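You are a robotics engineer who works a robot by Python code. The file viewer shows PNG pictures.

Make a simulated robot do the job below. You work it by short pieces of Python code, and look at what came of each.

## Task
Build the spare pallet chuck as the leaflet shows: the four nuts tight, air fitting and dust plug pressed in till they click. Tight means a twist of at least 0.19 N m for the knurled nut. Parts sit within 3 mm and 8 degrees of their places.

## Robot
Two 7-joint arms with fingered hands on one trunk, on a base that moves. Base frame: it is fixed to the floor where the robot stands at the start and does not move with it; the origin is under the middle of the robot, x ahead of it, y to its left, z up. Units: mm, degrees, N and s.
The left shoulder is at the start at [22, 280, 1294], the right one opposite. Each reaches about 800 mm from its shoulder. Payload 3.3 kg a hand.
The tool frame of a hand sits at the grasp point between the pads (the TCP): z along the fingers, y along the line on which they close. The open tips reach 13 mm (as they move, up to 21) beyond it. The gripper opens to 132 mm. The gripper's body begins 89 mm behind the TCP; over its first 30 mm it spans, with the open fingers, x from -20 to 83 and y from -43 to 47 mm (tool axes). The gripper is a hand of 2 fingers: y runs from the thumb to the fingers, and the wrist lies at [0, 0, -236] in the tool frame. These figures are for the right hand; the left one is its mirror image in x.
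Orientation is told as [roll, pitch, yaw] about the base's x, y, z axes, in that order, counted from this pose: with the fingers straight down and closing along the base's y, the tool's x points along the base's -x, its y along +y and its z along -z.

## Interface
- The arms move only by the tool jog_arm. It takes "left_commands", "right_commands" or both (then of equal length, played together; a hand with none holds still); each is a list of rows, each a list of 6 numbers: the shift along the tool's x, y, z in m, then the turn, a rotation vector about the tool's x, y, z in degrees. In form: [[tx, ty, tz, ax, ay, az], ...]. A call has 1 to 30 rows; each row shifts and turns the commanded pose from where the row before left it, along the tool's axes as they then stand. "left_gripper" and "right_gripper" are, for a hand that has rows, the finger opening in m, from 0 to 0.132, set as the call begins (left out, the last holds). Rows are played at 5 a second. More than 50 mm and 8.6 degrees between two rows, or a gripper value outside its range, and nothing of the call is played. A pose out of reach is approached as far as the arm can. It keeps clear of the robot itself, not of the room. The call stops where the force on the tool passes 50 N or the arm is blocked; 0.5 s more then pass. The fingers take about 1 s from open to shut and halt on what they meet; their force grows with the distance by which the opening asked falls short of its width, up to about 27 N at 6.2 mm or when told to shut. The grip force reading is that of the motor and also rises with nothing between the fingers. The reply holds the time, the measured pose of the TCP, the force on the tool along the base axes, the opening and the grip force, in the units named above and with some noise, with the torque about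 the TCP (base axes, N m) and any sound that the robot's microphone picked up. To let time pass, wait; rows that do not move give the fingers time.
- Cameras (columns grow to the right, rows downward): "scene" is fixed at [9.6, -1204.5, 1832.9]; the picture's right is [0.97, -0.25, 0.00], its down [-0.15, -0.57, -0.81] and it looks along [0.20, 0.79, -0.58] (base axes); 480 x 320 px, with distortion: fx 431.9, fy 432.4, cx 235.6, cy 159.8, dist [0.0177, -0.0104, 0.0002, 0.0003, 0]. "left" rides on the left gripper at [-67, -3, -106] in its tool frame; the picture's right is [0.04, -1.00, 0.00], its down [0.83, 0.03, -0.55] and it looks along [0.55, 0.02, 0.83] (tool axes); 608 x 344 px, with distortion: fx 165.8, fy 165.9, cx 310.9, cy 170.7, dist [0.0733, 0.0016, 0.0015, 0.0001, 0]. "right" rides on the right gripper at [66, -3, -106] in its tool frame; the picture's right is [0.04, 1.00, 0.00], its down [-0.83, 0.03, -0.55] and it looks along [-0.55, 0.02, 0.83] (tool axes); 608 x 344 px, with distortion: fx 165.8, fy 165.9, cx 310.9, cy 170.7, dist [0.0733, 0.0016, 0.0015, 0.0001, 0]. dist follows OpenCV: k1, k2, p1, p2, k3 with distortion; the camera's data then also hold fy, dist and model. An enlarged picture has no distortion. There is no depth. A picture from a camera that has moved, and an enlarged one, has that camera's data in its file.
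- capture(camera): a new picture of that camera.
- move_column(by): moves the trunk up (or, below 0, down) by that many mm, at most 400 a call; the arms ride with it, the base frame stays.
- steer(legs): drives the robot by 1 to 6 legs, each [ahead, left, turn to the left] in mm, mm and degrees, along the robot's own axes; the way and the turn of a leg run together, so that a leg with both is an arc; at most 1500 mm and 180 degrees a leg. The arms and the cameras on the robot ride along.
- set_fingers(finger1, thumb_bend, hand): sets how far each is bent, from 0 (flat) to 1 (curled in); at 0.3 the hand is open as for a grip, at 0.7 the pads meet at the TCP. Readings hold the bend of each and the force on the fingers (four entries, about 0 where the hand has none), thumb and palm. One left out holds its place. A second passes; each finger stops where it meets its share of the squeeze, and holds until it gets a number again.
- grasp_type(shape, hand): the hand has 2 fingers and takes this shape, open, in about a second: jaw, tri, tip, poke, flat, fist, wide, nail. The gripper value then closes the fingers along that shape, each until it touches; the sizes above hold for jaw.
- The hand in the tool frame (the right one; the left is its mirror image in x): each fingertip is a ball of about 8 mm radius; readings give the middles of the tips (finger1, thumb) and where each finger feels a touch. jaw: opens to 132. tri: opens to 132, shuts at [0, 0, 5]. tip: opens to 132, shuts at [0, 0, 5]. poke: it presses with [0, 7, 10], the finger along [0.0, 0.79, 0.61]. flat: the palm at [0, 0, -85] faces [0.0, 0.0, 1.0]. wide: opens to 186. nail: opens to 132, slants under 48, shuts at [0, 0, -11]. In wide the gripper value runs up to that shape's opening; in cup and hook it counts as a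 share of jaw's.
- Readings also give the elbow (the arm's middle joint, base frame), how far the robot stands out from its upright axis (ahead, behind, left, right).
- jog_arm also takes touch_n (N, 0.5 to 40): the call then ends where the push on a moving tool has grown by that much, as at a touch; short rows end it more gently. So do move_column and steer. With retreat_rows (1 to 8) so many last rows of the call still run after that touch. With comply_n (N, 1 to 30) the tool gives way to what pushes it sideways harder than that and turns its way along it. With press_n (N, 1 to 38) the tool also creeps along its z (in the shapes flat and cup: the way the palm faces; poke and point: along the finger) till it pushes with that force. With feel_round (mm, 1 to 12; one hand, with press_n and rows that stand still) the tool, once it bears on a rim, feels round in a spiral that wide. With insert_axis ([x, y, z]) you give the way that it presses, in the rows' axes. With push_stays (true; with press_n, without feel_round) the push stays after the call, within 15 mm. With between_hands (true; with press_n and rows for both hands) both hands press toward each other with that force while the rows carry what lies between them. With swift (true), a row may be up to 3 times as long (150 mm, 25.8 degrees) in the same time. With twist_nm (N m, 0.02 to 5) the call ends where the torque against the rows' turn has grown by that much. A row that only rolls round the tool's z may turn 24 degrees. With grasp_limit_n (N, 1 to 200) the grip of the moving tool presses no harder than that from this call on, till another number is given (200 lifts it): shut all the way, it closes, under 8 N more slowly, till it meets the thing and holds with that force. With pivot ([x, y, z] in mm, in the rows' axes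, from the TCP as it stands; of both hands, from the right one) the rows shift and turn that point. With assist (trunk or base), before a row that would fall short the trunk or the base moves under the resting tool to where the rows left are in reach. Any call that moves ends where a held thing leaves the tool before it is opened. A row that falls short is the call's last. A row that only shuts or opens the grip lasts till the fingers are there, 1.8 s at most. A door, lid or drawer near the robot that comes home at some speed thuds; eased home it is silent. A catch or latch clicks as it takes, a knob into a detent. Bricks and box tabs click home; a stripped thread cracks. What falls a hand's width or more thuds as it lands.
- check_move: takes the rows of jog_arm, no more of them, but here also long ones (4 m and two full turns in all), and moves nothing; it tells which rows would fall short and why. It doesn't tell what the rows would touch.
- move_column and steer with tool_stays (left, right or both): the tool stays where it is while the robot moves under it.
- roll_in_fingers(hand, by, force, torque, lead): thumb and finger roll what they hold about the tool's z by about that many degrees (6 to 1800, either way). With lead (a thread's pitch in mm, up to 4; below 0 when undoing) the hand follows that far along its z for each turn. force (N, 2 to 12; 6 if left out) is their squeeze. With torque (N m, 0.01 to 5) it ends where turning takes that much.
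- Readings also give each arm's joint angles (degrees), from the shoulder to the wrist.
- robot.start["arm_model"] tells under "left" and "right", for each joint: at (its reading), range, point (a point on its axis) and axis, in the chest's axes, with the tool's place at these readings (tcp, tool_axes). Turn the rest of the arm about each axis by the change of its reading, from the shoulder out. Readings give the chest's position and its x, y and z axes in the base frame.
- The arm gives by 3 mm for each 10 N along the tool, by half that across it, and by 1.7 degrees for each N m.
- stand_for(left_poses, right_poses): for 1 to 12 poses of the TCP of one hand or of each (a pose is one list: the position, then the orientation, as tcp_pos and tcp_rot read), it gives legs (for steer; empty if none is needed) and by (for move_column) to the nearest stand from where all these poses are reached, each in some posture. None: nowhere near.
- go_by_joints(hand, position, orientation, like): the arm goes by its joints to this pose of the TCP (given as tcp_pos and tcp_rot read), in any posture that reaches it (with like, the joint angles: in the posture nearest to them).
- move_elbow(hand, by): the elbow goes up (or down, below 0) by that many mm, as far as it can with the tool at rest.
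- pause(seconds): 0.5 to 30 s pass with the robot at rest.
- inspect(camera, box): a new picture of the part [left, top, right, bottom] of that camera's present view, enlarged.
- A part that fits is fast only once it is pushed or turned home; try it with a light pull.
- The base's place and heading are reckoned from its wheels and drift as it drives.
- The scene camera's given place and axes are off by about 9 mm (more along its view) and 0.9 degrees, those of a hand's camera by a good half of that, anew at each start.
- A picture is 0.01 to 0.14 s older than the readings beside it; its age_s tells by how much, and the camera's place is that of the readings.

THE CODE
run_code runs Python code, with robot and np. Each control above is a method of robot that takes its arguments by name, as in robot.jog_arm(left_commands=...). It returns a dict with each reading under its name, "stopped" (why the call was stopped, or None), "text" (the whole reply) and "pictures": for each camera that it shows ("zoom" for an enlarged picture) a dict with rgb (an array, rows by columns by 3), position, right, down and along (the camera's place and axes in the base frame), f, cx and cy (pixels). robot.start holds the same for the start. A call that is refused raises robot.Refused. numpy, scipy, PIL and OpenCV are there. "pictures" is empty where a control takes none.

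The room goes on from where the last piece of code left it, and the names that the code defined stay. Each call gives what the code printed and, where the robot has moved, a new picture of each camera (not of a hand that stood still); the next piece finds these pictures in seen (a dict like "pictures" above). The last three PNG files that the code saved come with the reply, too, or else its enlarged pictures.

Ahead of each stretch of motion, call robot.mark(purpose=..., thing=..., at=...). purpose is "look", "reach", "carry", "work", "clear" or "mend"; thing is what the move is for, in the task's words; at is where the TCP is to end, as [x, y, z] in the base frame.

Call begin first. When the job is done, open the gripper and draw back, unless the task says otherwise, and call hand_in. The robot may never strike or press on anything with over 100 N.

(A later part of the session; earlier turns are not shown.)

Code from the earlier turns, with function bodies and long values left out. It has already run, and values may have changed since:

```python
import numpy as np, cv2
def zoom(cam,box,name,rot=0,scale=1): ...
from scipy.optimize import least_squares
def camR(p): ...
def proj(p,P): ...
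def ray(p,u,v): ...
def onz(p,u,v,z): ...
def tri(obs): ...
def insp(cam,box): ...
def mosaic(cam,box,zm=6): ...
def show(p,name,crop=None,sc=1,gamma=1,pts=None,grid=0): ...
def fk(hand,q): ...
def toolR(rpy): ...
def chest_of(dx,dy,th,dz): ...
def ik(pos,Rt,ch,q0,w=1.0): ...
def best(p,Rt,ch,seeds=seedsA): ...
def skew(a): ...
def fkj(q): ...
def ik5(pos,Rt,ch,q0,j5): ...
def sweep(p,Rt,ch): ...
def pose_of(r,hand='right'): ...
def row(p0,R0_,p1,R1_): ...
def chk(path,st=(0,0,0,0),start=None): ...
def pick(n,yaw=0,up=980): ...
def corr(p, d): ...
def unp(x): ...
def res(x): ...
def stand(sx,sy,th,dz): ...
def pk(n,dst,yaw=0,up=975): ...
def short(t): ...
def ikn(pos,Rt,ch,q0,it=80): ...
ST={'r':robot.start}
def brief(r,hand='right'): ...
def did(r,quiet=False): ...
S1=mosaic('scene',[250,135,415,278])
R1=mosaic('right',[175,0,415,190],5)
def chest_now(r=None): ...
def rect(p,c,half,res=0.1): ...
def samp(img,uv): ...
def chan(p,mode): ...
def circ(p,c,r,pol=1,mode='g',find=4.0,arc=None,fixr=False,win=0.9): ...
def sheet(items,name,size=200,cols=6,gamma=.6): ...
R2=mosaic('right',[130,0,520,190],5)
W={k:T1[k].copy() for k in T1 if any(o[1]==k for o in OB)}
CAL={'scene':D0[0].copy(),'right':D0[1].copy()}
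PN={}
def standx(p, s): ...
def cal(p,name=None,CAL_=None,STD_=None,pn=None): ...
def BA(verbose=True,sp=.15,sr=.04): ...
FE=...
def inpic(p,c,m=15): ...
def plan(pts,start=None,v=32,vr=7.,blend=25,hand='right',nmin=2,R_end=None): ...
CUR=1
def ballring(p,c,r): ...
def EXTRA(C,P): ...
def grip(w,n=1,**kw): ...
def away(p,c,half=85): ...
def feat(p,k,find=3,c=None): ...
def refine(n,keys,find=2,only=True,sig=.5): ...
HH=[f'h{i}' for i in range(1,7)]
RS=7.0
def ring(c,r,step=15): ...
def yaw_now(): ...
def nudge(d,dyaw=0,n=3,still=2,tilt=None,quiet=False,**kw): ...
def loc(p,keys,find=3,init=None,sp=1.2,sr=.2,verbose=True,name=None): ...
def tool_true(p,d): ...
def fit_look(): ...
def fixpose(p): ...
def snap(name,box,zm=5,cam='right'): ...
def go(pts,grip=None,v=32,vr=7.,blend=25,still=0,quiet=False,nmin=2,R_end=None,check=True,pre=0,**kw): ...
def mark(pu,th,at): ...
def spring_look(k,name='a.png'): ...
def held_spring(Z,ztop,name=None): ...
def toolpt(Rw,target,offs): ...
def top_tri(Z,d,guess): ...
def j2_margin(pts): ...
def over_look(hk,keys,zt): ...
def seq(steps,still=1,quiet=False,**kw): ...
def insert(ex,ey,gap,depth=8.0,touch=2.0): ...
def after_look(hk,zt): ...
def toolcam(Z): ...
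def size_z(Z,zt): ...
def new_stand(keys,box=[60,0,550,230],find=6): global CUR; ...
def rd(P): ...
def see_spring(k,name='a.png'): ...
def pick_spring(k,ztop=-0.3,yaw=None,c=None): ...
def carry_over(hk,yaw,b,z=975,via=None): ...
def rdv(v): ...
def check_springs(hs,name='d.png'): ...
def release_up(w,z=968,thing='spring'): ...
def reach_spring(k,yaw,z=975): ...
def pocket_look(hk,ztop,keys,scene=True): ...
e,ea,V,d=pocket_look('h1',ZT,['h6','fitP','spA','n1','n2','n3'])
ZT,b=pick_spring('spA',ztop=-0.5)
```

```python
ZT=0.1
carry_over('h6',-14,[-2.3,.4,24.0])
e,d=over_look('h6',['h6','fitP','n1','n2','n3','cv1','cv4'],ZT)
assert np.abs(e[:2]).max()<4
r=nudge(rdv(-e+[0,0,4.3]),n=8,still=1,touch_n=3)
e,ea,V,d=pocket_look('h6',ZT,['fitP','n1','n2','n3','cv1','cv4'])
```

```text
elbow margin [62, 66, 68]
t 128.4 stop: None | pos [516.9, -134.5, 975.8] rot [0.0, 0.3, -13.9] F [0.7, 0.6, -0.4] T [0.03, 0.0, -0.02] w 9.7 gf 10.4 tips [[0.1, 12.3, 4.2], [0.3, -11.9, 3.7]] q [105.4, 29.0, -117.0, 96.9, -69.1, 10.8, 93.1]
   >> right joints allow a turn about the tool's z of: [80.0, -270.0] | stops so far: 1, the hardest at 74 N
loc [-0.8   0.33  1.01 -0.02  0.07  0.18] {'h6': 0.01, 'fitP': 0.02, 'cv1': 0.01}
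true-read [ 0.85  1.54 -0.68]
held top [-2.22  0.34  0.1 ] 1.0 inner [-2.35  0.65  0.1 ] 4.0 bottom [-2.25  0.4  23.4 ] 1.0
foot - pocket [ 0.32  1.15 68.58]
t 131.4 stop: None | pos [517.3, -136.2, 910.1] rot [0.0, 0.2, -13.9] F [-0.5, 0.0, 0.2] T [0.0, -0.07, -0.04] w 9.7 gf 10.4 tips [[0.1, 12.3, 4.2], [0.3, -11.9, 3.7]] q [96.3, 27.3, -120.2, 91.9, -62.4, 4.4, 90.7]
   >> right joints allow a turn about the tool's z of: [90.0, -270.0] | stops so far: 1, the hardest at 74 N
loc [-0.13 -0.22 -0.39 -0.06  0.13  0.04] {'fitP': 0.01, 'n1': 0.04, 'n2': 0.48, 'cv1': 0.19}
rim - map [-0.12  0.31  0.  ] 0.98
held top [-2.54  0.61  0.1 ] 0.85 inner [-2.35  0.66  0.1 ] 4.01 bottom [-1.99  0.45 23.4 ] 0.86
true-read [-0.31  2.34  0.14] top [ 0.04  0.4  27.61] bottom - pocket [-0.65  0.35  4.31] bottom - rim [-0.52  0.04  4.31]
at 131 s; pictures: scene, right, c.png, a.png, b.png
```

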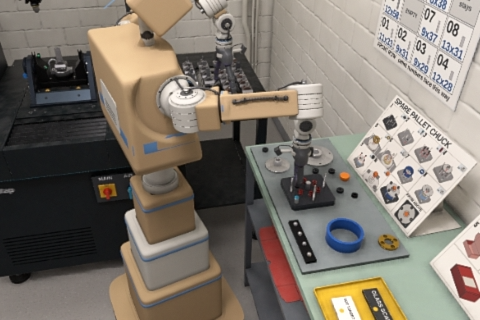

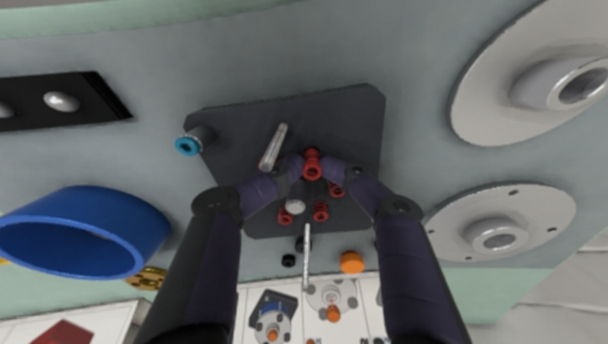

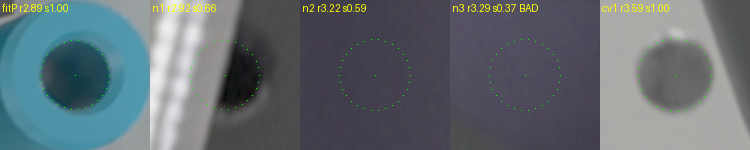

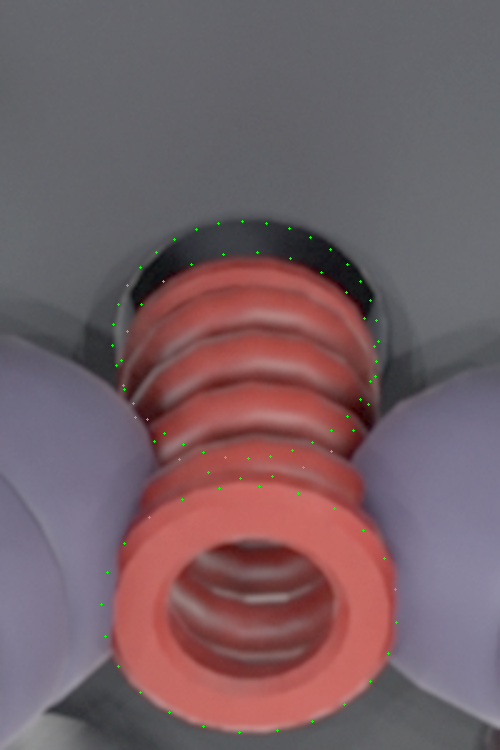

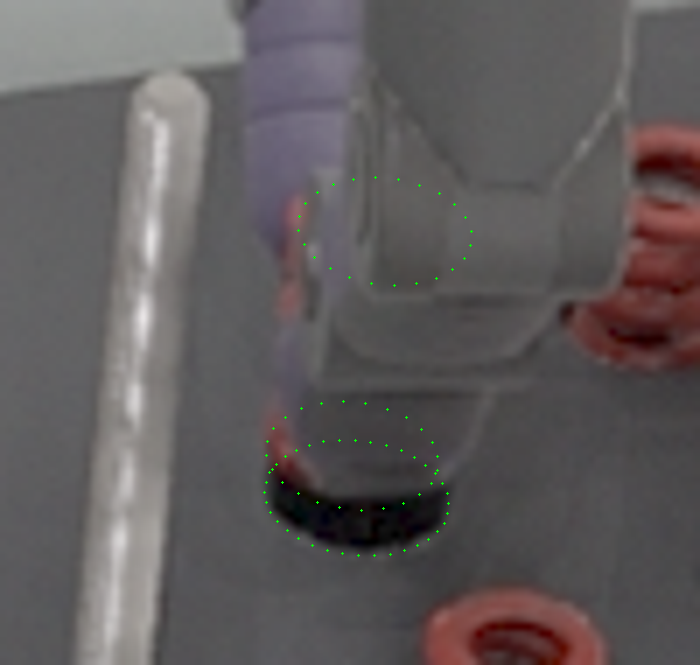

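```python
r=insert(-.6,.1,3.7,depth=6.3);after_look('h6',ZT)
```

```text
t 133.6 stop: None | pos [516.3, -137.1, 901.1] rot [0.0, 0.2, -13.9] F [0.8, -0.5, -0.7] T [-0.03, -0.01, 0.01] w 9.7 gf 10.4 tips [[0.1, 12.3, 4.2], [0.3, -11.9, 3.7]] q [95.0, 27.0, -120.5, 90.8, -61.6, 3.6, 90.1]
   >> right joints allow a turn about the tool's z of: [90.0, -270.0] | stops so far: 1, the hardest at 74 N
[-0.59, -0.33, -0.11] [9.3, 0.0, 0.0, 0.1, 9.2, 0.0]
held top [-2.63  0.61  0.1 ] 1.0 inner [-2.32  0.65  0.1 ] 4.0 bottom [-4.15  0.74 23.4 ] 1.0
at 134 s; pictures: scene, right, a.png
```

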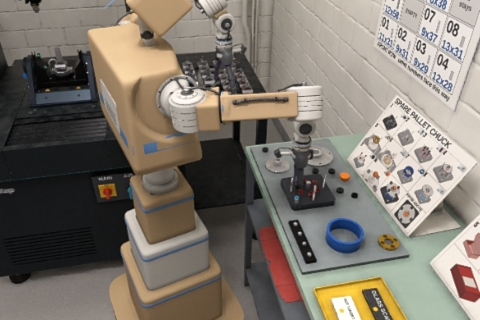

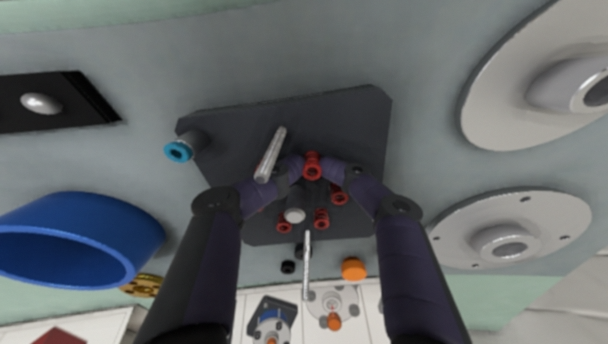

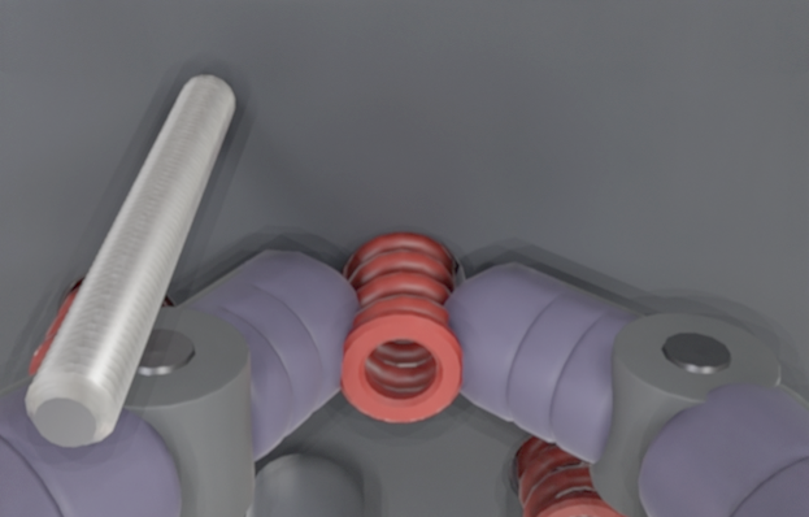

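```python
release_up(20,972)
check_springs(HH,'d.png')
R6=snap('R6',[60,20,560,260],4.5);d=loc(R6,['fitP','n1','n2','n3','cv1','cv4','cv3','n4','cg1','cg2'],name='c.png');PN['R6']=d
show(R6,'a.png',gamma=.6,sc=.62,pts=proj(cal(R6,'R6'),list(W.values())))
c1=cal(R1,'R1');cs=cal(S1);P_=W['pis']
for nm,c_ in (('R1',c1),('S1',cs),('R2',cal(R2,'R2')),('R6',cal(R6,'R6'))):
    if nm!='R2' and inpic(c_,P_): print(nm,'bore',circ(c_,P_,8.8,0,'g',find=1.5),'hub',circ(c_,P_,13,0,'g',find=1,arc=away(c_,P_,80)))
    for z in (866,868): print('   disc',z,circ(c_,np.r_[P_[:2],z],44.5,-1,'g',find=3,arc=away(c_,P_,75) if nm in('S1',) else None,win=1.5))
u,v=proj(cs,P_)[0];show(S1,'b.png',crop=[u-90,v-30,u+90,v+95],sc=6,gamma=.7,pts=proj(cs,np.vstack([ring(P_,13),ring(P_,8.5),ring(np.r_[P_[:2],866.5],13),ring(np.r_[P_[:2],866.5],44.5,6),ring(np.r_[P_[:2],860.5],44.5,6)])))
```

```text
loc [-0.43  0.13  1.36 -0.06 -0.01  0.01] {'fitP': 0.03, 'n1': 0.11, 'n2': 0.48, 'cv4': 0.06, 'cv3': 0.09}
R1 bore (array([504.02,  23.7 , 890.99]), np.float64(8.25275034395862), 0.10400806115376712, np.float64(1.0)) hub (array([504.09,  23.46, 890.99]), np.float64(12.370708336264613), 0.07381115986400703, np.float64(1.0))
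   disc 866 (array([504.21,  24.24, 866.  ]), np.float64(46.377130284550965), 0.12910771118461323, np.float64(1.0))
   disc 868 (array([503.98,  23.69, 868.  ]), np.float64(46.159982703777274), 0.12677629158492212, np.float64(1.0))
S1 bore (array([503.75,  22.84, 890.99]), np.float64(8.226405103883682), 0.24047478248148327, np.float64(0.8555555555555555)) hub (array([504.09,  23.63, 890.99]), np.float64(12.181278931127496), 0.23396124305473523, np.float64(0.7222222222222222))
   disc 866 (array([505.53,  27.35, 866.  ]), np.float64(45.880557224725976), 0.15552604792965383, np.float64(1.0))
   disc 868 (array([504.54,  24.81, 868.  ]), np.float64(45.77543606901333), 0.1509907885528207, np.float64(1.0))
   disc 866 (array([503.56,  25.76, 866.  ]), np.float64(46.540197715762396), 0.11832484404022034, np.float64(0.4222222222222222))
   disc 868 (array([503.92,  24.2 , 868.  ]), np.float64(46.13147192351792), 0.11761811584242583, np.float64(0.4222222222222222))
R6 bore (array([503.77,  23.51, 890.99]), np.float64(8.447567355942914), 0.061670423062495414, np.float64(0.7888888888888889)) hub (array([503.99,  24.19, 890.99]), np.float64(12.248467193461927), 0.05358761358532994, np.float64(1.0))
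   disc 866 (array([504.33,  25.53, 866.  ]), np.float64(46.92303979415616), 0.11172712087237227, np.float64(0.8555555555555555))
   disc 868 (array([503.84,  24.11, 868.  ]), np.float64(46.46430166857703), 0.11165178401163035, np.float64(0.8666666666666667))
at 136 s; pictures: scene, right, c.png, a.png, b.png
```

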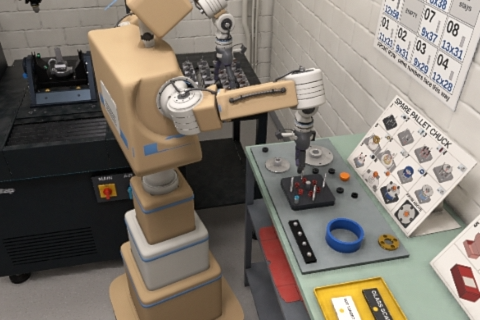

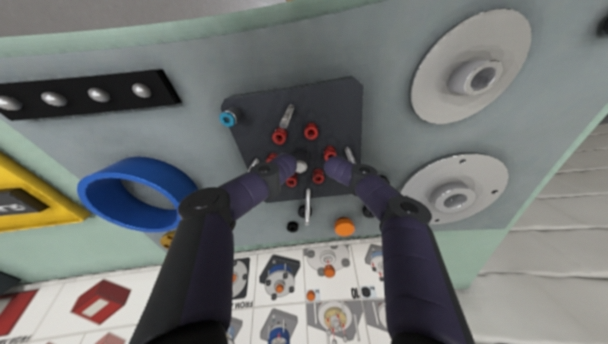

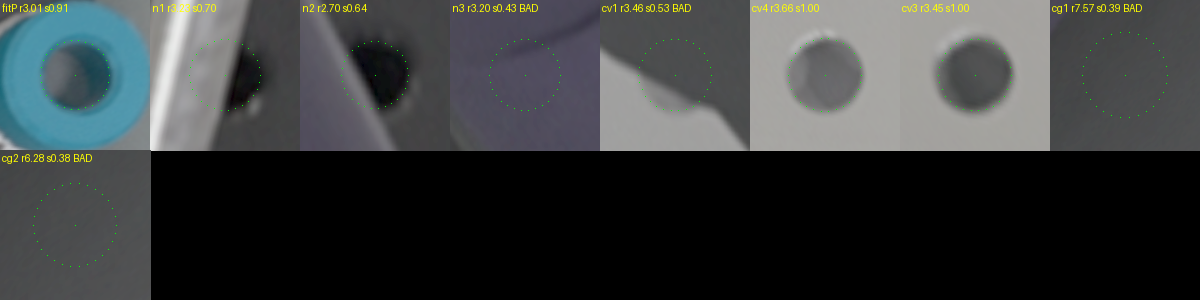

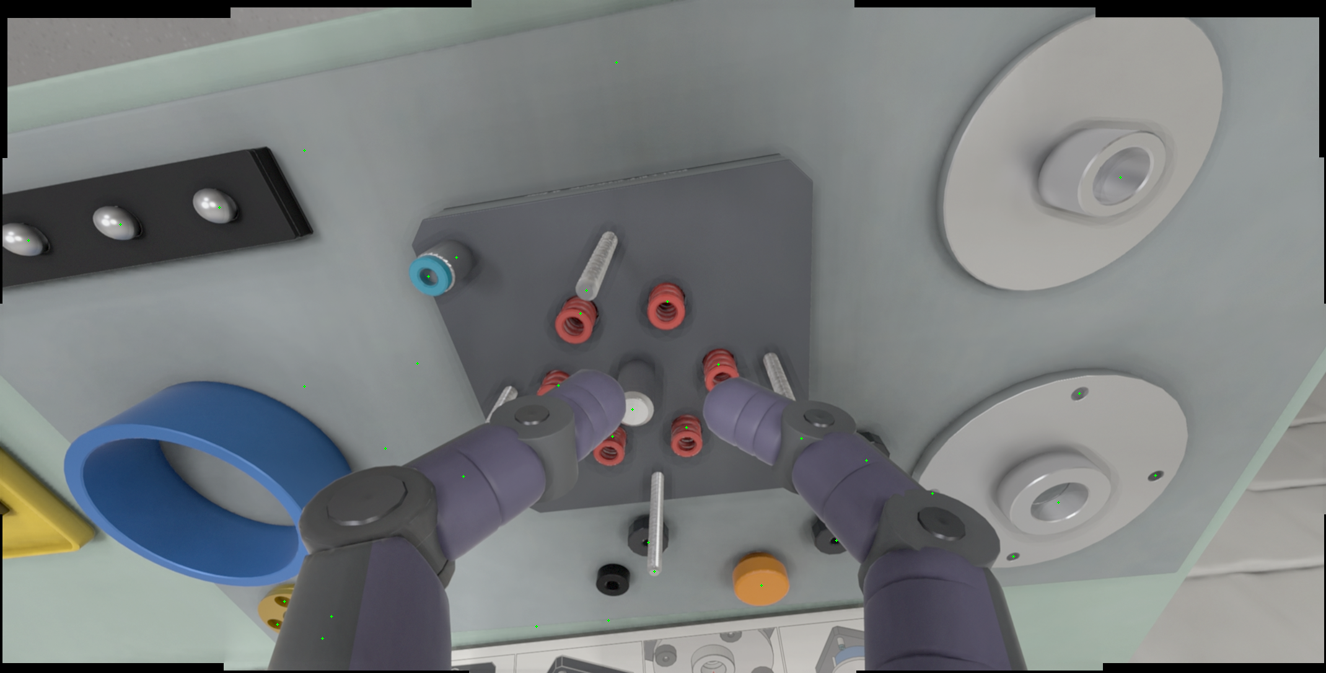

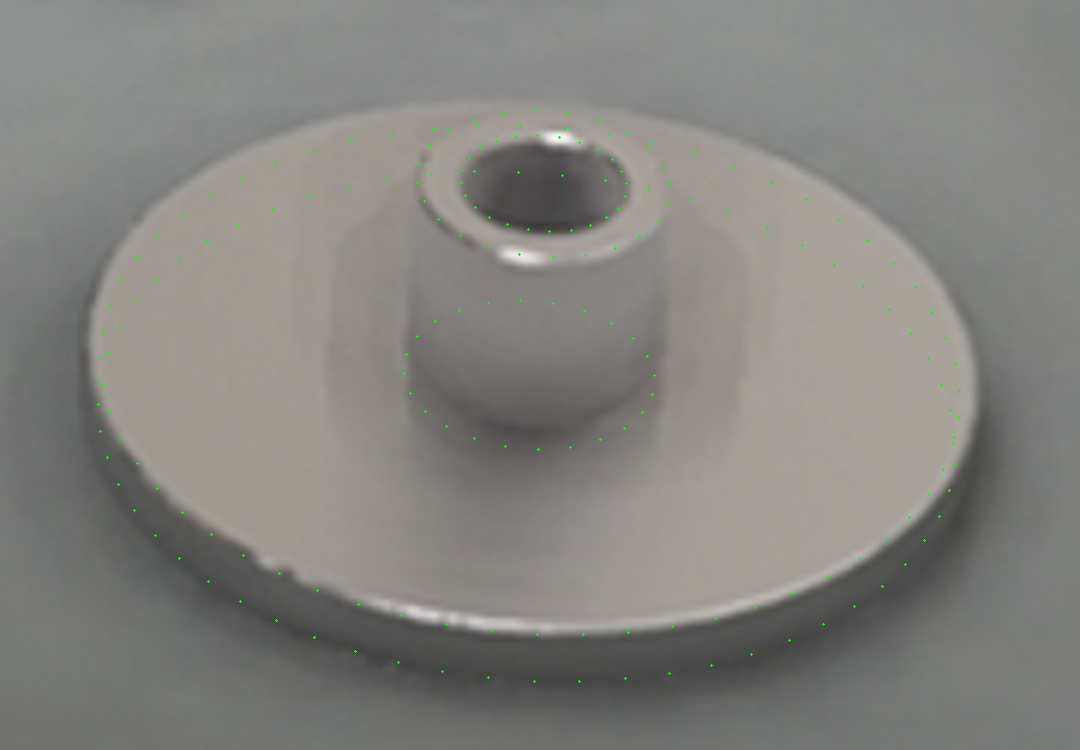

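```python
W['pis']=np.array([504.0,23.8,891.0]);s=rd(W['pis']);p,_=pose_of(ST['r']);mark('reach','piston',s-[0,0,4])
pts=[(p[0],p[1]+20,975,-8),(s[0],s[1],965,40),(s[0]-1,s[1]-1,s[2]+22,40)];print(j2_margin(pts))
r=go(pts,grip=42,blend=[10,28],still=1,v=28)
check_springs(HH,'d.png')
def piston_see(Z,cz,guess,name=None):
    """guess: hub top centre. disc top is 22.3 lower"""
    dsc=circ(cz,guess-[0,0,22.3],46.2,-1,'g',find=4,win=1.2);E=circ.E
    hub=circ(cz,dsc[0]+[0,0,22.3],8.45,1,'g',find=1)
    print('disc',dsc[0],round(dsc[1],2),round(dsc[3],2),'bore',hub[0],round(hub[1],2),round(hub[3],2))
    if name: show(Z,name,gamma=.8,pts=proj(cz,np.vstack([ring(dsc[0],dsc[1],5),ring(hub[0],hub[1])])))
    return dsc,hub
Z=snap(None,[225,80,400,215],5);cz=corr(Z,CAL['right']);dsc,hub=piston_see(Z,cz,s,'a.png');print(s)
```

```text
[70, 96, 97]
t 139.7 stop: None | pos [505.5, 18.3, 912.4] rot [-0.4, 0.0, 39.7] F [0.4, -0.6, -0.9] T [-0.01, -0.01, -0.01] w 41.8 gf 0.0 tips [[-0.4, 29.5, 5.0], [0.0, -28.4, 4.7]] q [97.4, -3.0, -125.9, 71.7, -57.3, 17.0, 50.3]
   >> right joints allow a turn about the tool's z of: [140.0, -230.0] | stops so far: 1, the hardest at 74 N
disc [504.42  20.96 869.5 ] 46.0 0.6 bore [504.39  21.   891.8 ] 9.01 0.7
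[504.7   21.24 891.8 ]
at 140 s; pictures: scene, right, d.png, a.png
```

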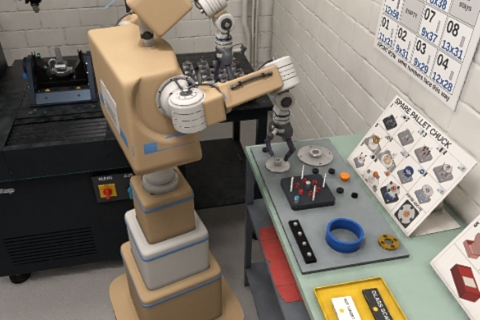

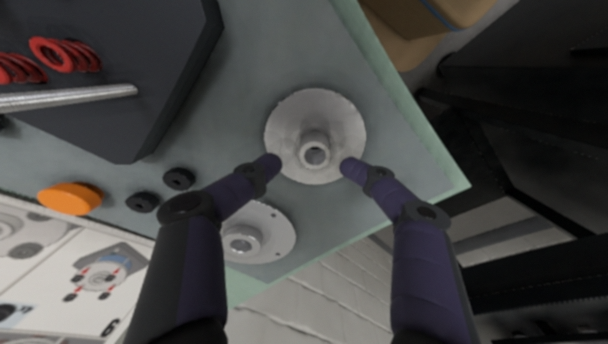

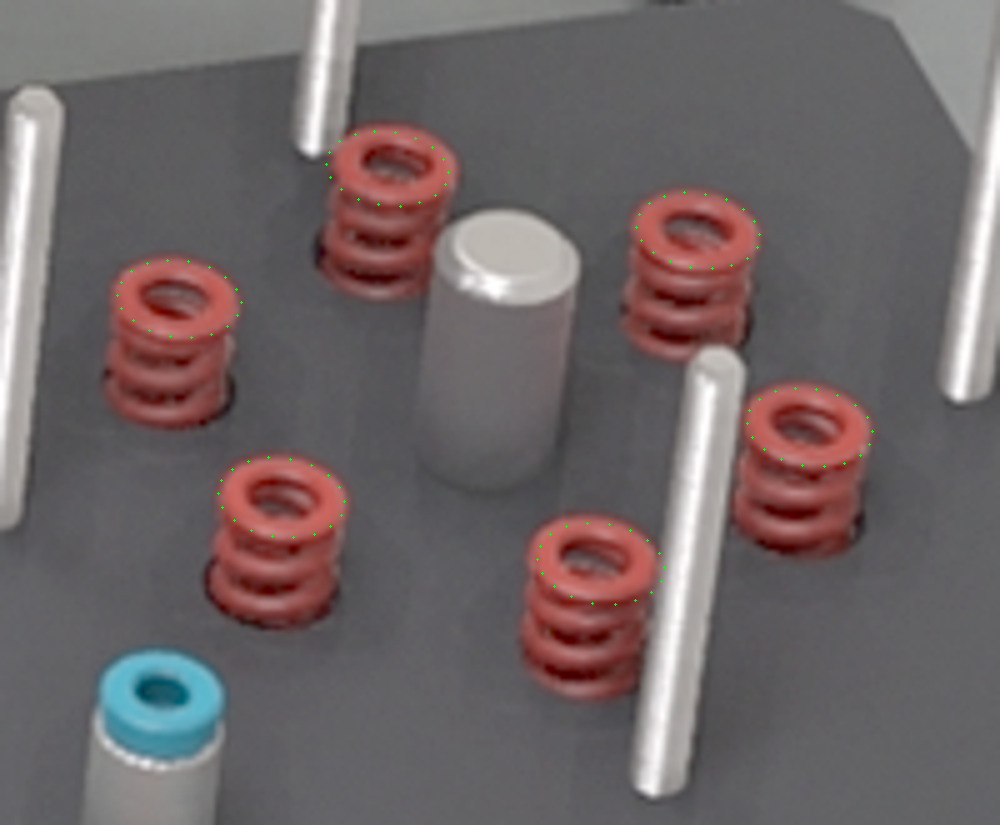

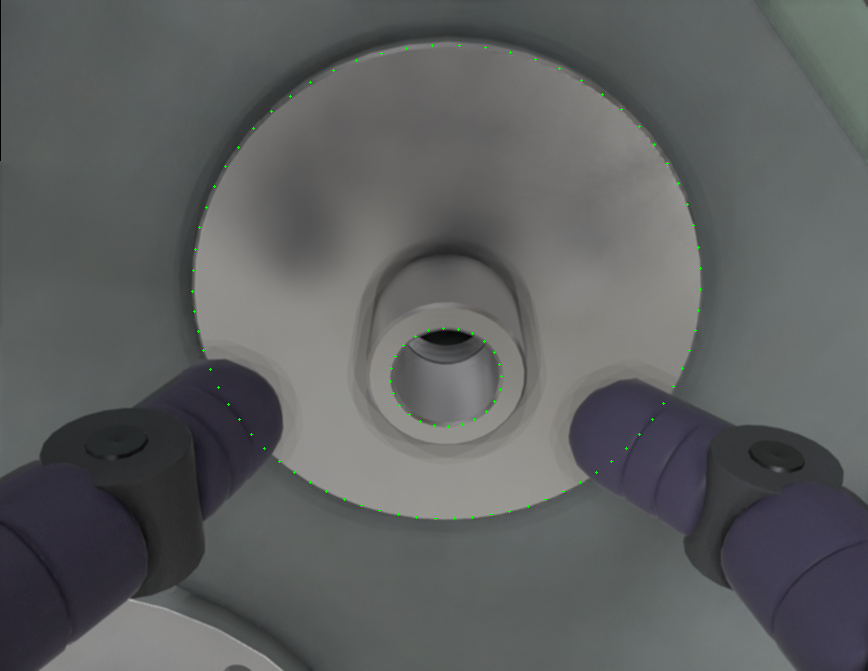

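```python
t,R=pose_of(ST['r']);c=hub[0]
nudge(c-R@np.array([-1.2,-0.1,-4.5])-t,n=4,still=1)
r=grip(0,1,grasp_limit_n=20);print(r['right_finger forces'],r.get('right_touch'))
Z=snap(None,[215,70,410,225],5);cz=toolcam(Z);zt=r['right_tcp_pos'][2]-c[2]
dsc,hub=piston_see(Z,cz,np.array([1.2,0,-zt]),'a.png')
```

```text
t 140.9 stop: None | pos [502.7, 19.7, 886.7] rot [-0.4, 0.0, 39.7] F [-0.2, 0.3, -0.3] T [0.04, 0.0, 0.02] w 41.8 gf 0.1 tips [[-0.4, 29.5, 5.0], [0.0, -28.4, 4.7]] q [93.7, -4.4, -127.2, 68.5, -55.8, 15.6, 49.4]
   >> right joints allow a turn about the tool's z of: [140.0, -230.0] | stops so far: 1, the hardest at 74 N
t 142.4 stop: None | pos [502.8, 19.4, 886.2] rot [-0.4, 0.2, 39.8] F [0.1, -0.3, -0.2] T [0.01, 0.02, 0.05] w 21.2 gf 19.7 tips [[-0.1, 16.8, 5.1], [-0.1, -17.1, 3.7]] q [93.7, -4.4, -127.3, 68.5, -55.8, 15.5, 49.4]
   >> right joints allow a turn about the tool's z of: [140.0, -230.0] | stops so far: 1, the hardest at 74 N
[18.5, 0.1, 0.0, 0.0, 19.3, 0.1] [[-0.1, 13.3, 4.6], [0.3, -12.2, 4.3]]
disc [  0.83   0.75 -16.7 ] 46.11 0.52 bore [0.58 0.04 5.6 ] 8.74 0.57
at 142 s; pictures: scene, right, a.png
```

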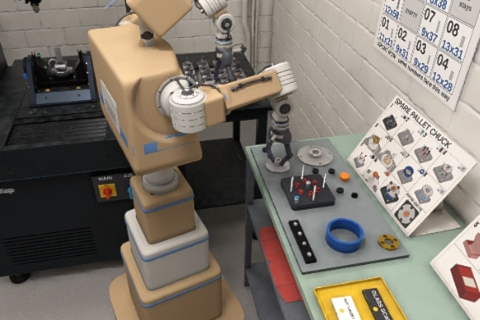

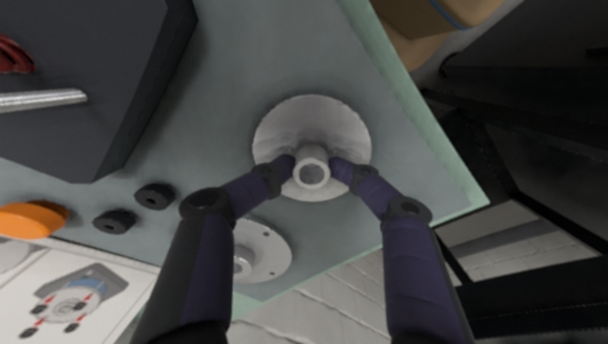

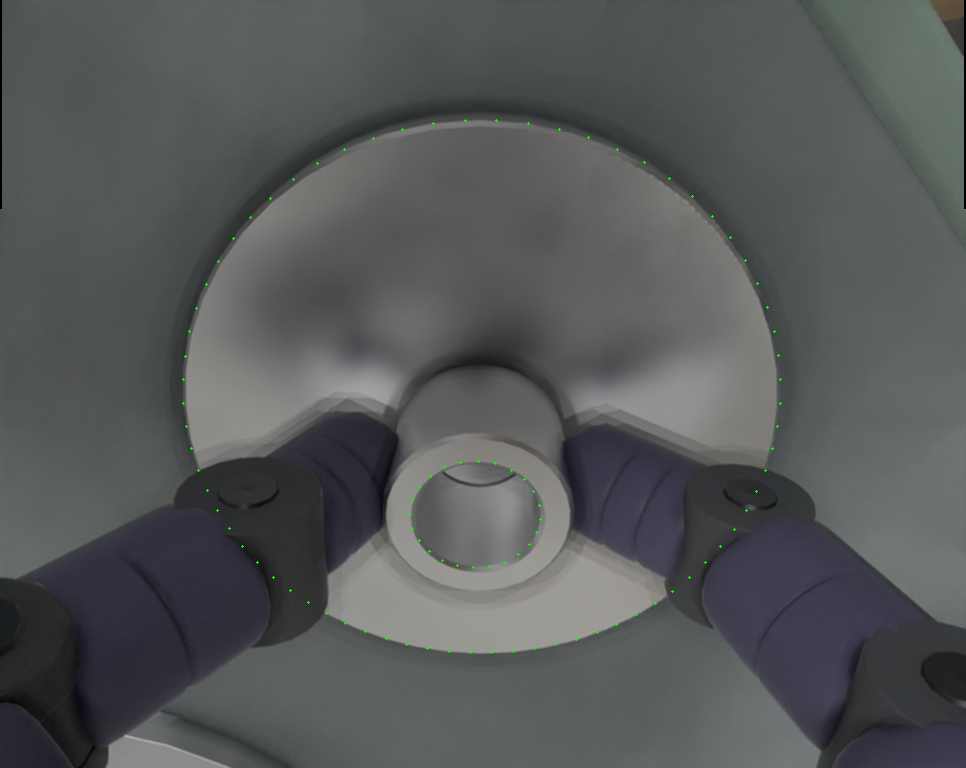

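```python
CTR=np.mean([W[h] for h in HH],0);print(CTR,W['post'],np.mean([W[k] for k in('sN','sR','sF','sL')],0))
p,R=pose_of(ST['r']);T=toolpt(R,rd(CTR),[-0.8,0.4,0]);mark('carry','piston',[T[0],T[1],922])
pts=[(p[0],p[1],987,40),(T[0],T[1],987,40)];print(j2_margin(pts))
r=go(pts,blend=30,v=26,still=2);print(r.get('right_mean force'))
V=snap(None,[130,20,490,270],4.5);d=loc(V,['fitP','n1','n2','n3','cv1','cv4','ball1'][:-1],name='c.png');t,R=tool_true(V,d);print('true-read',t-V['tcp'][0])
Z=snap(None,[215,70,410,225],5);cz=toolcam(Z)
dsc,hub=piston_see(Z,cz,np.array([1.2,0,-zt]),'a.png')
Zs=snap(None,[265,135,365,215],5,'scene');show(Zs,'b.png',sc=2,gamma=.7)
```

```text
[ 549.84 -153.83  882.52] [ 549.56 -154.03  911.65] [ 549.94 -153.89  942.41]
[95, 66]
t 146.3 stop: None | pos [550.4, -157.2, 986.6] rot [0.0, -0.7, 40.4] F [-0.4, 0.5, -5.0] T [-0.04, 0.01, 0.01] w 20.5 gf 20.0 tips [[-0.1, 16.8, 5.1], [-0.1, -17.1, 3.7]] q [110.6, 28.6, -125.9, 91.2, -63.3, 16.6, 33.3]
   >> right joints allow a turn about the tool's z of: [140.0, -210.0] | stops so far: 1, the hardest at 74 N
[-0.18, -0.09, -4.59]
loc [-0.11 -0.99 -1.16 -0.16  0.02  0.02] {'fitP': 0.05, 'n1': 0.41, 'n2': 0.13, 'cv1': 0.04, 'cv4': 0.15}
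true-read [-0.79  1.52  0.22]
disc [  0.04   0.32 -16.7 ] 45.51 0.68 bore [0.74 0.68 5.6 ] 8.82 0.78
at 146 s; pictures: scene, right, c.png, a.png, b.png
```

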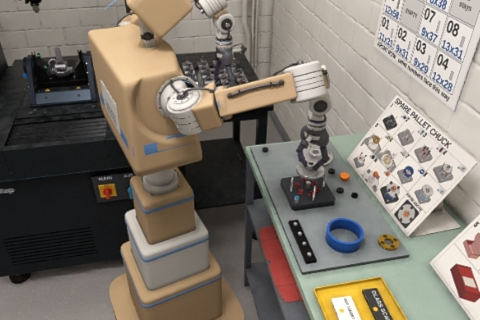

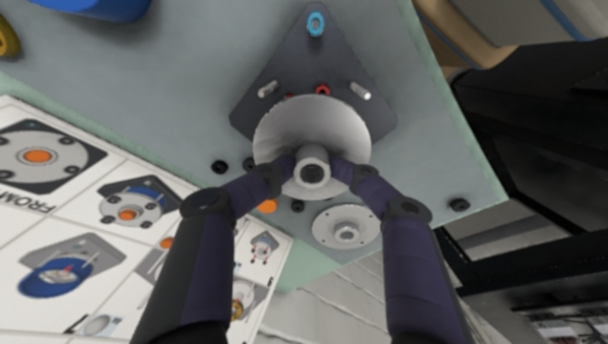

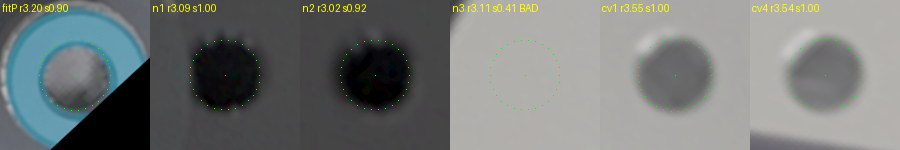

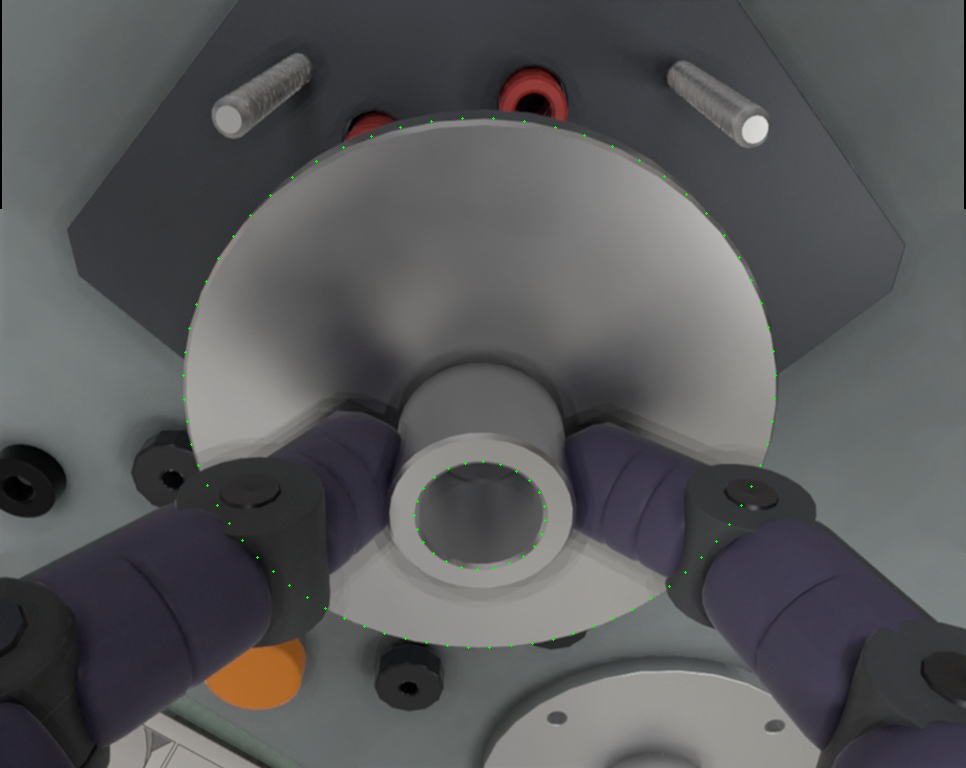

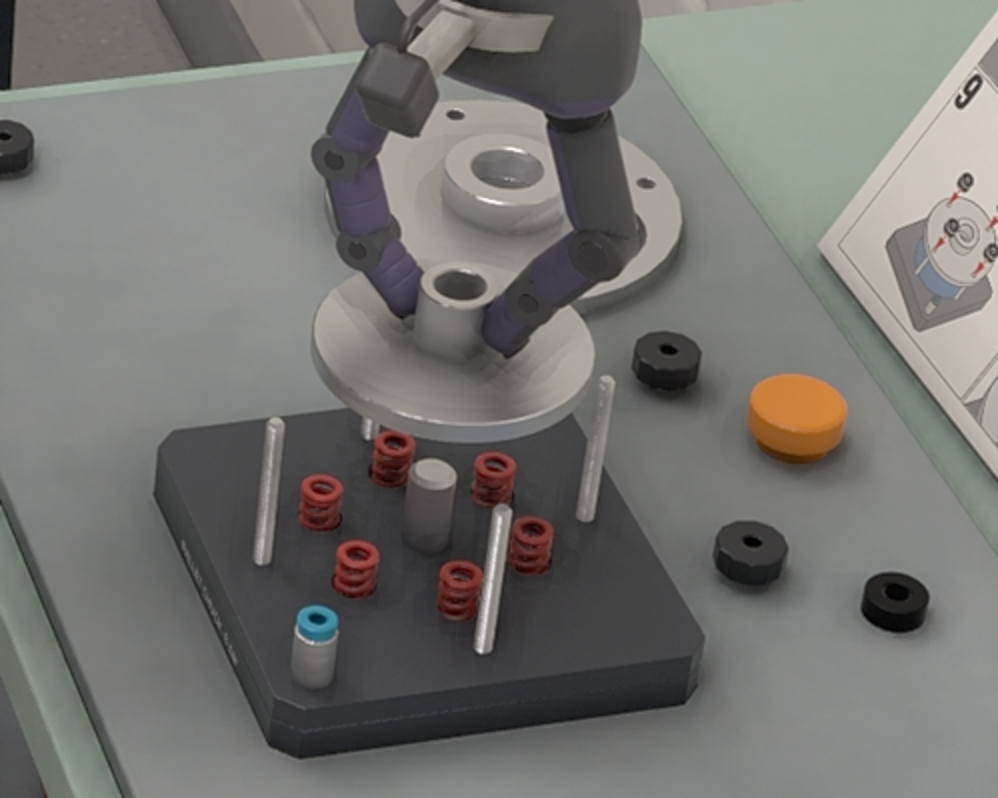

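```python
def pol_(k): v=W[k][:2]-CTR[:2];return np.hypot(*v),np.degrees(np.arctan2(v[1],v[0]))
for k in HH+['port','sN','sR','sF','sL']: print(k,np.round(pol_(k),2),end='; ')
print('\ncover r',np.linalg.norm(W['cv1']-W['cv3'])/2,np.linalg.norm(W['cv2']-W['cv4'])/2)
PYAW=np.mean([(pol_(h)[1]-30+30)%60-30 for h in HH]);print('plate yaw',PYAW)
SR=58.1
for k,a in dict(tF=0,tL=90,tN=180,tR=270).items():
    W[k]=np.r_[CTR[:2]+SR*np.array([np.cos(np.radians(a+PYAW)),np.sin(np.radians(a+PYAW))]),W['sN'][2]-.9]
def feat(p,k,find=3,c=None):
    c=W[k] if c is None else c
    if k.startswith('sp'):
        c1,r,e,sh=circ(p,c,RS,-1,'red',find=find,arc=away(p,c,95),fixr=True);return c1,r,e,sh,sh>.7
    if k[0]=='t':
        c1,r,e,sh=circ(p,c,3.0,-1,'g',find=min(find,2.5),arc=away(p,c,95),fixr=True,win=.5);return c1,r,e,sh,sh>.75
    r0,pol,mode=FE[k];c1,r,e,sh=circ(p,c,r0,pol,mode,find=find)
    return c1,r,e,sh,sh>.7 and abs(r-r0)<.4
def fit3d(views,circles,c0,ax0=(0,0,1.),win=(2.,1.,.6,.5),tiltsd=5.,free=(),verbose=True):
    """circles: (offset along axis, radius, polarity, channel, kind) kind: 'all','far','near'; per-view list allowed"""
    x=np.r_[c0,np.degrees(ax0[0]),np.degrees(ax0[1]),np.zeros(len(circles))]
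    th=np.radians(np.arange(0,360,2.5))
    def geo(x,i,dr=0):
        a=np.array([np.radians(x[3]),np.radians(x[4]),1]);a/=np.linalg.norm(a);u=np.cross([0,1,0],a);u/=np.linalg.norm(u);v=np.cross(a,u)
        U=np.cos(th)[:,None]*u+np.sin(th)[:,None]*v;return x[:3]+a*circles[i][0]+U*(circles[i][1]+x[5+i]+dr),U
    for w in win:
        D=[]
        for vi,p in enumerate(views):
            for i,cc in enumerate(circles):
                kind=cc[4][vi] if isinstance(cc[4],(list,tuple)) else cc[4]
                if kind is None: continue
                P,U=geo(x,i);uv=proj(p,P);T=np.roll(uv,-1,0)-np.roll(uv,1,0);N=np.c_[T[:,1],-T[:,0]];N/=np.linalg.norm(N,axis=1)[:,None]
                N*=np.sign(((proj(p,P+U*.1)-uv)*N).sum(1))[:,None]
                vd=P-p['position'];s=(vd[:,:2]*U[:,:2]).sum(1)/np.linalg.norm(vd,axis=1)
                m={'all':s>-9,'far':s>.04,'near':s<-.04}[kind];h_,w_=p['rgb'].shape[:2];m&=(uv[:,0]>12)&(uv[:,0]<w_-12)&(uv[:,1]>12)&(uv[:,1]<h_-12)
                mmpp=np.linalg.norm(vd,axis=1).mean()/p['f'];ww=max(w/mmpp,2.);ds=np.linspace(-ww,ww,41);im=chan(p,cc[3])
                Q=uv[:,None]+N[:,None]*ds[None,:,None];Nn=np.repeat(N,41,0);Q=Q.reshape(-1,2)
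                G=(samp(im,Q+Nn*1.1)-samp(im,Q-Nn*1.1)).reshape(-1,41);G=G*cc[2] if cc[2] else np.abs(G)
                k=G.argmax(1);gm=G.max(1);Wt=np.clip(G-.6*gm[:,None],0,None);Wt[np.abs(ds[None]-ds[k][:,None])>2]=0;dd=(Wt*ds).sum(1)/(Wt.sum(1)+1e-9)
                m&=(k>0)&(k<40)&(gm>2.5)
                if len(cc)>5: m&=cc[5](p,uv)
                D.append((p,i,np.where(m)[0],(uv+N*dd[:,None])[m],N[m],max(.35,.08/mmpp)))
        def res(y):
            r=[((proj(p,geo(y,i)[0][j])-E)*N).sum(1)/sg for p,i,j,E,N,sg in D if len(j)]
            return np.r_[np.concatenate(r),y[3:5]/tiltsd,[y[5+i]/(1 if i in free else .003) for i in range(len(circles))]]
        s=least_squares(res,x,loss='cauchy',f_scale=1.5);x=s.x
    if verbose:
        print('fit',x[:3],'tilt',x[3:5],'dr',x[5:],[(views.index(p) if False else [id(q) for q in views].index(id(p)),i,int((np.abs(((proj(p,geo(x,i)[0][j])-E)*N).sum(1)/sg)<2).sum()),len(j)) for p,i,j,E,N,sg in D if len(j)])
    a=np.array([np.radians(x[3]),np.radians(x[4]),1]);a/=np.linalg.norm(a)
    return x,a,np.vstack([geo(x,i)[0][::3] for i in range(len(circles))])
V=snap(None,[130,0,490,270],4.5);d=loc(V,['fitP','tN','tR','n1','n2','cv1','cv4','cv3','n4'],name='c.png');t,R=tool_true(V,d);print('true-read',t-V['tcp'][0])
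Zs=snap(None,[270,145,350,200],6,'scene')
PIS=[(-22.3,45.6,-1,'g','all'),(0,8.9,1,'g','all'),(-30.3,46.,0,'g',['near','near']),(0,12.4,0,'g',['all',None])]
cz=cal(Z,None,pn=d);cs=cal(Zs)
x,a,pts=fit3d([cz,cs],PIS,t+R@[-.6,.5,-5.6],free=(0,1,2,3))
print('bottom centre - post',x[:3]-a*30.3-np.r_[CTR[:2],W['post'][2]],'in tool',R.T@(x[:3]-t))
show(Z,'a.png',gamma=.8,pts=proj(cz,pts));show(Zs,'b.png',sc=2.2,gamma=.8,pts=proj(cs,pts))
```

```text
h1 [  36.08 -152.82]; h2 [ 36.09 -92.91]; h3 [ 36.1  -32.96]; h4 [36.11 27.16]; h5 [36.17 87.17]; h6 [ 36.05 147.13]; port [  85.13 -137.93]; sN [ 58.09 177.11]; sR [ 58.36 -92.9 ]; sF [58.37 -2.95]; sL [58.23 87.  ]; 
cover r 58.125413282744866 58.21561052808195
plate yaw -2.873307656934532
loc [ 0.08 -0.61 -0.95 -0.22  0.08  0.05] {'fitP': 0.35, 'tR': 0.05, 'n1': 0.27, 'n2': 0.28, 'cv1': 0.08, 'cv4': 0.14, 'cv3': 0.11, 'n4': 0.31}
true-read [-0.58  1.82  0.2 ]
fit [ 550.59 -154.09  990.7 ] tilt [-0.12  0.34] dr [ 0.73 -0.26 -0.77  0.46] [(0, 0, 81, 114), (0, 1, 71, 124), (0, 2, 14, 27), (0, 3, 91, 120), (1, 0, 78, 117), (1, 1, 124, 144), (1, 2, 49, 60)]
bottom centre - post [ 0.81 -0.44 48.75] in tool [-1.45  0.47 -3.89]
at 146 s; pictures: c.png, a.png, b.png
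```

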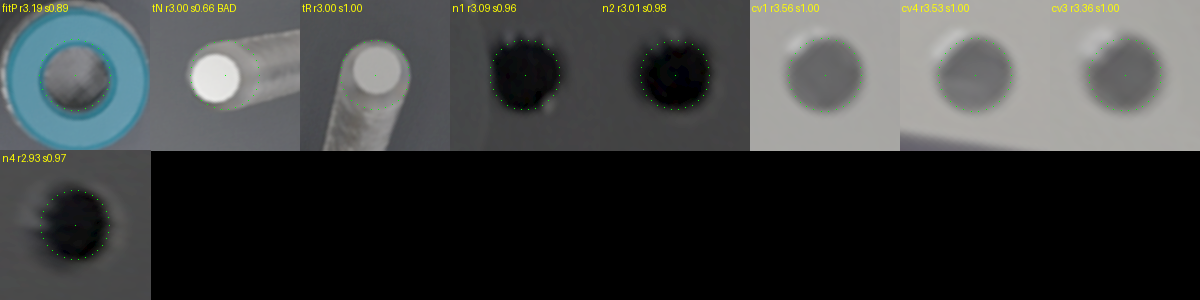

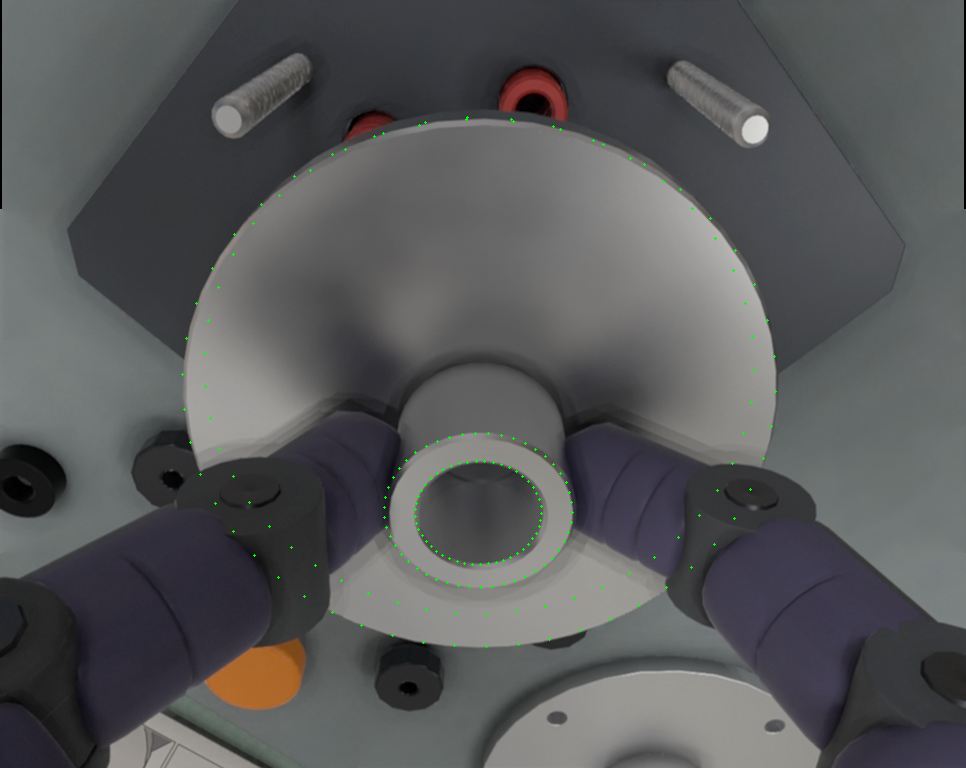

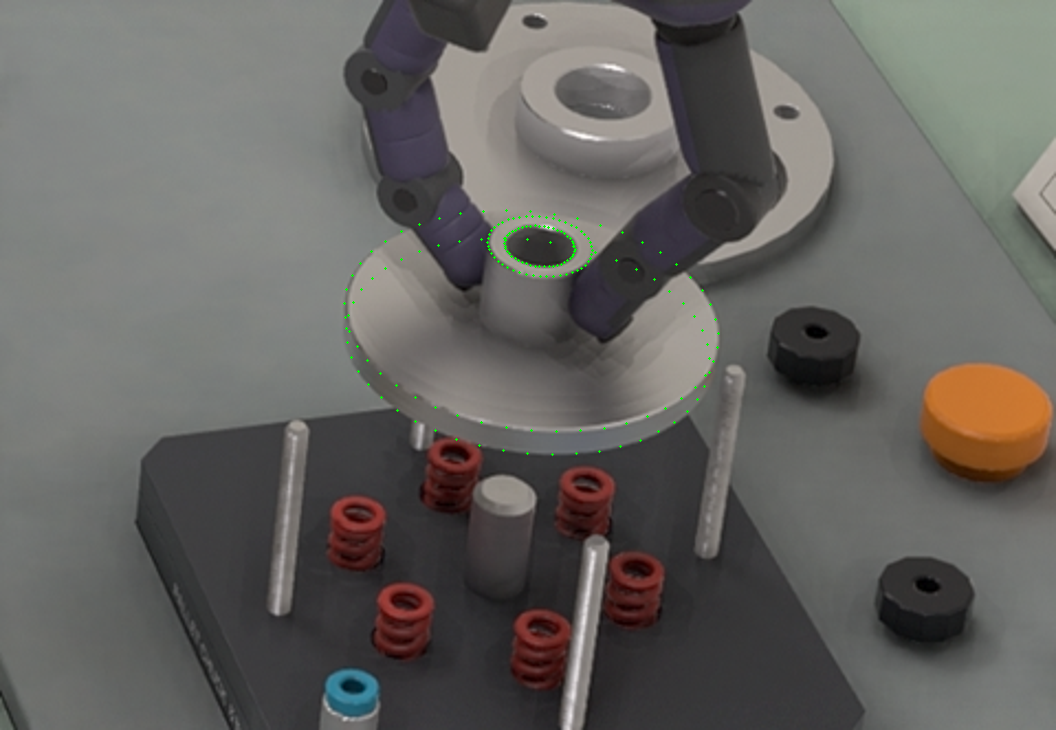

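```python
r=nudge(rdv([-.7,.4,-45.5]),n=7,still=1,touch_n=3)
PIS=[(-22.3,46.3,-1,'g','all'),(0,8.65,1,'g','all'),(-30.3,45.6,0,'g',['near','near']),(0,12.8,0,'g',['all',None])]
V=snap(None,[130,0,490,270],4.5);d=loc(V,['fitP','tN','tR','n1','n2','cv1','cv4','cv3','n4'],name='c.png');t,R=tool_true(V,d);print('true-read',t-V['tcp'][0])
Z=snap(None,[215,70,410,225],5);Zs=snap(None,[270,155,350,210],6,'scene');cz=cal(Z,None,pn=d);cs=cal(Zs)
x,a,pts=fit3d([cz,cs],PIS,t+R@[-1.45,.5,-3.9],free=(2,))
print('bottom centre - post',x[:3]-a*30.3-np.r_[CTR[:2],W['post'][2]],'in tool',R.T@(x[:3]-t))
show(Z,'a.png',gamma=.8,pts=proj(cz,pts));show(Zs,'b.png',sc=2.2,gamma=.8,pts=proj(cs,pts))
```

```text
t 148.5 stop: None | pos [547.2, -157.5, 940.5] rot [0.1, -0.4, 40.4] F [0.4, 0.0, -4.4] T [-0.04, 0.01, 0.02] w 20.2 gf 19.7 tips [[-0.1, 16.8, 5.1], [-0.1, -17.1, 3.7]] q [102.7, 28.4, -124.4, 87.9, -61.5, 11.5, 31.4]
   >> right joints allow a turn about the tool's z of: [150.0, -210.0] | stops so far: 1, the hardest at 74 N
loc [-0.98  0.67  0.23 -0.09  0.1   0.08] {'tR': 0.05, 'cv1': 0.17, 'cv4': 0.27, 'cv3': 0.05, 'n4': 0.1}
true-read [1.58 2.32 0.09]
fit [ 549.46 -154.17  944.61] tilt [-0.42 -0.13] dr [-0.    0.   -0.38  0.  ] [(0, 0, 85, 114), (0, 1, 80, 120), (0, 2, 14, 25), (0, 3, 88, 126), (1, 0, 94, 121), (1, 1, 111, 144), (1, 2, 46, 55)]
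bottom centre - post [-0.16 -0.27  2.66] in tool [-1.19  0.32 -4.02]
at 149 s; pictures: scene, right, c.png, a.png, b.png
```

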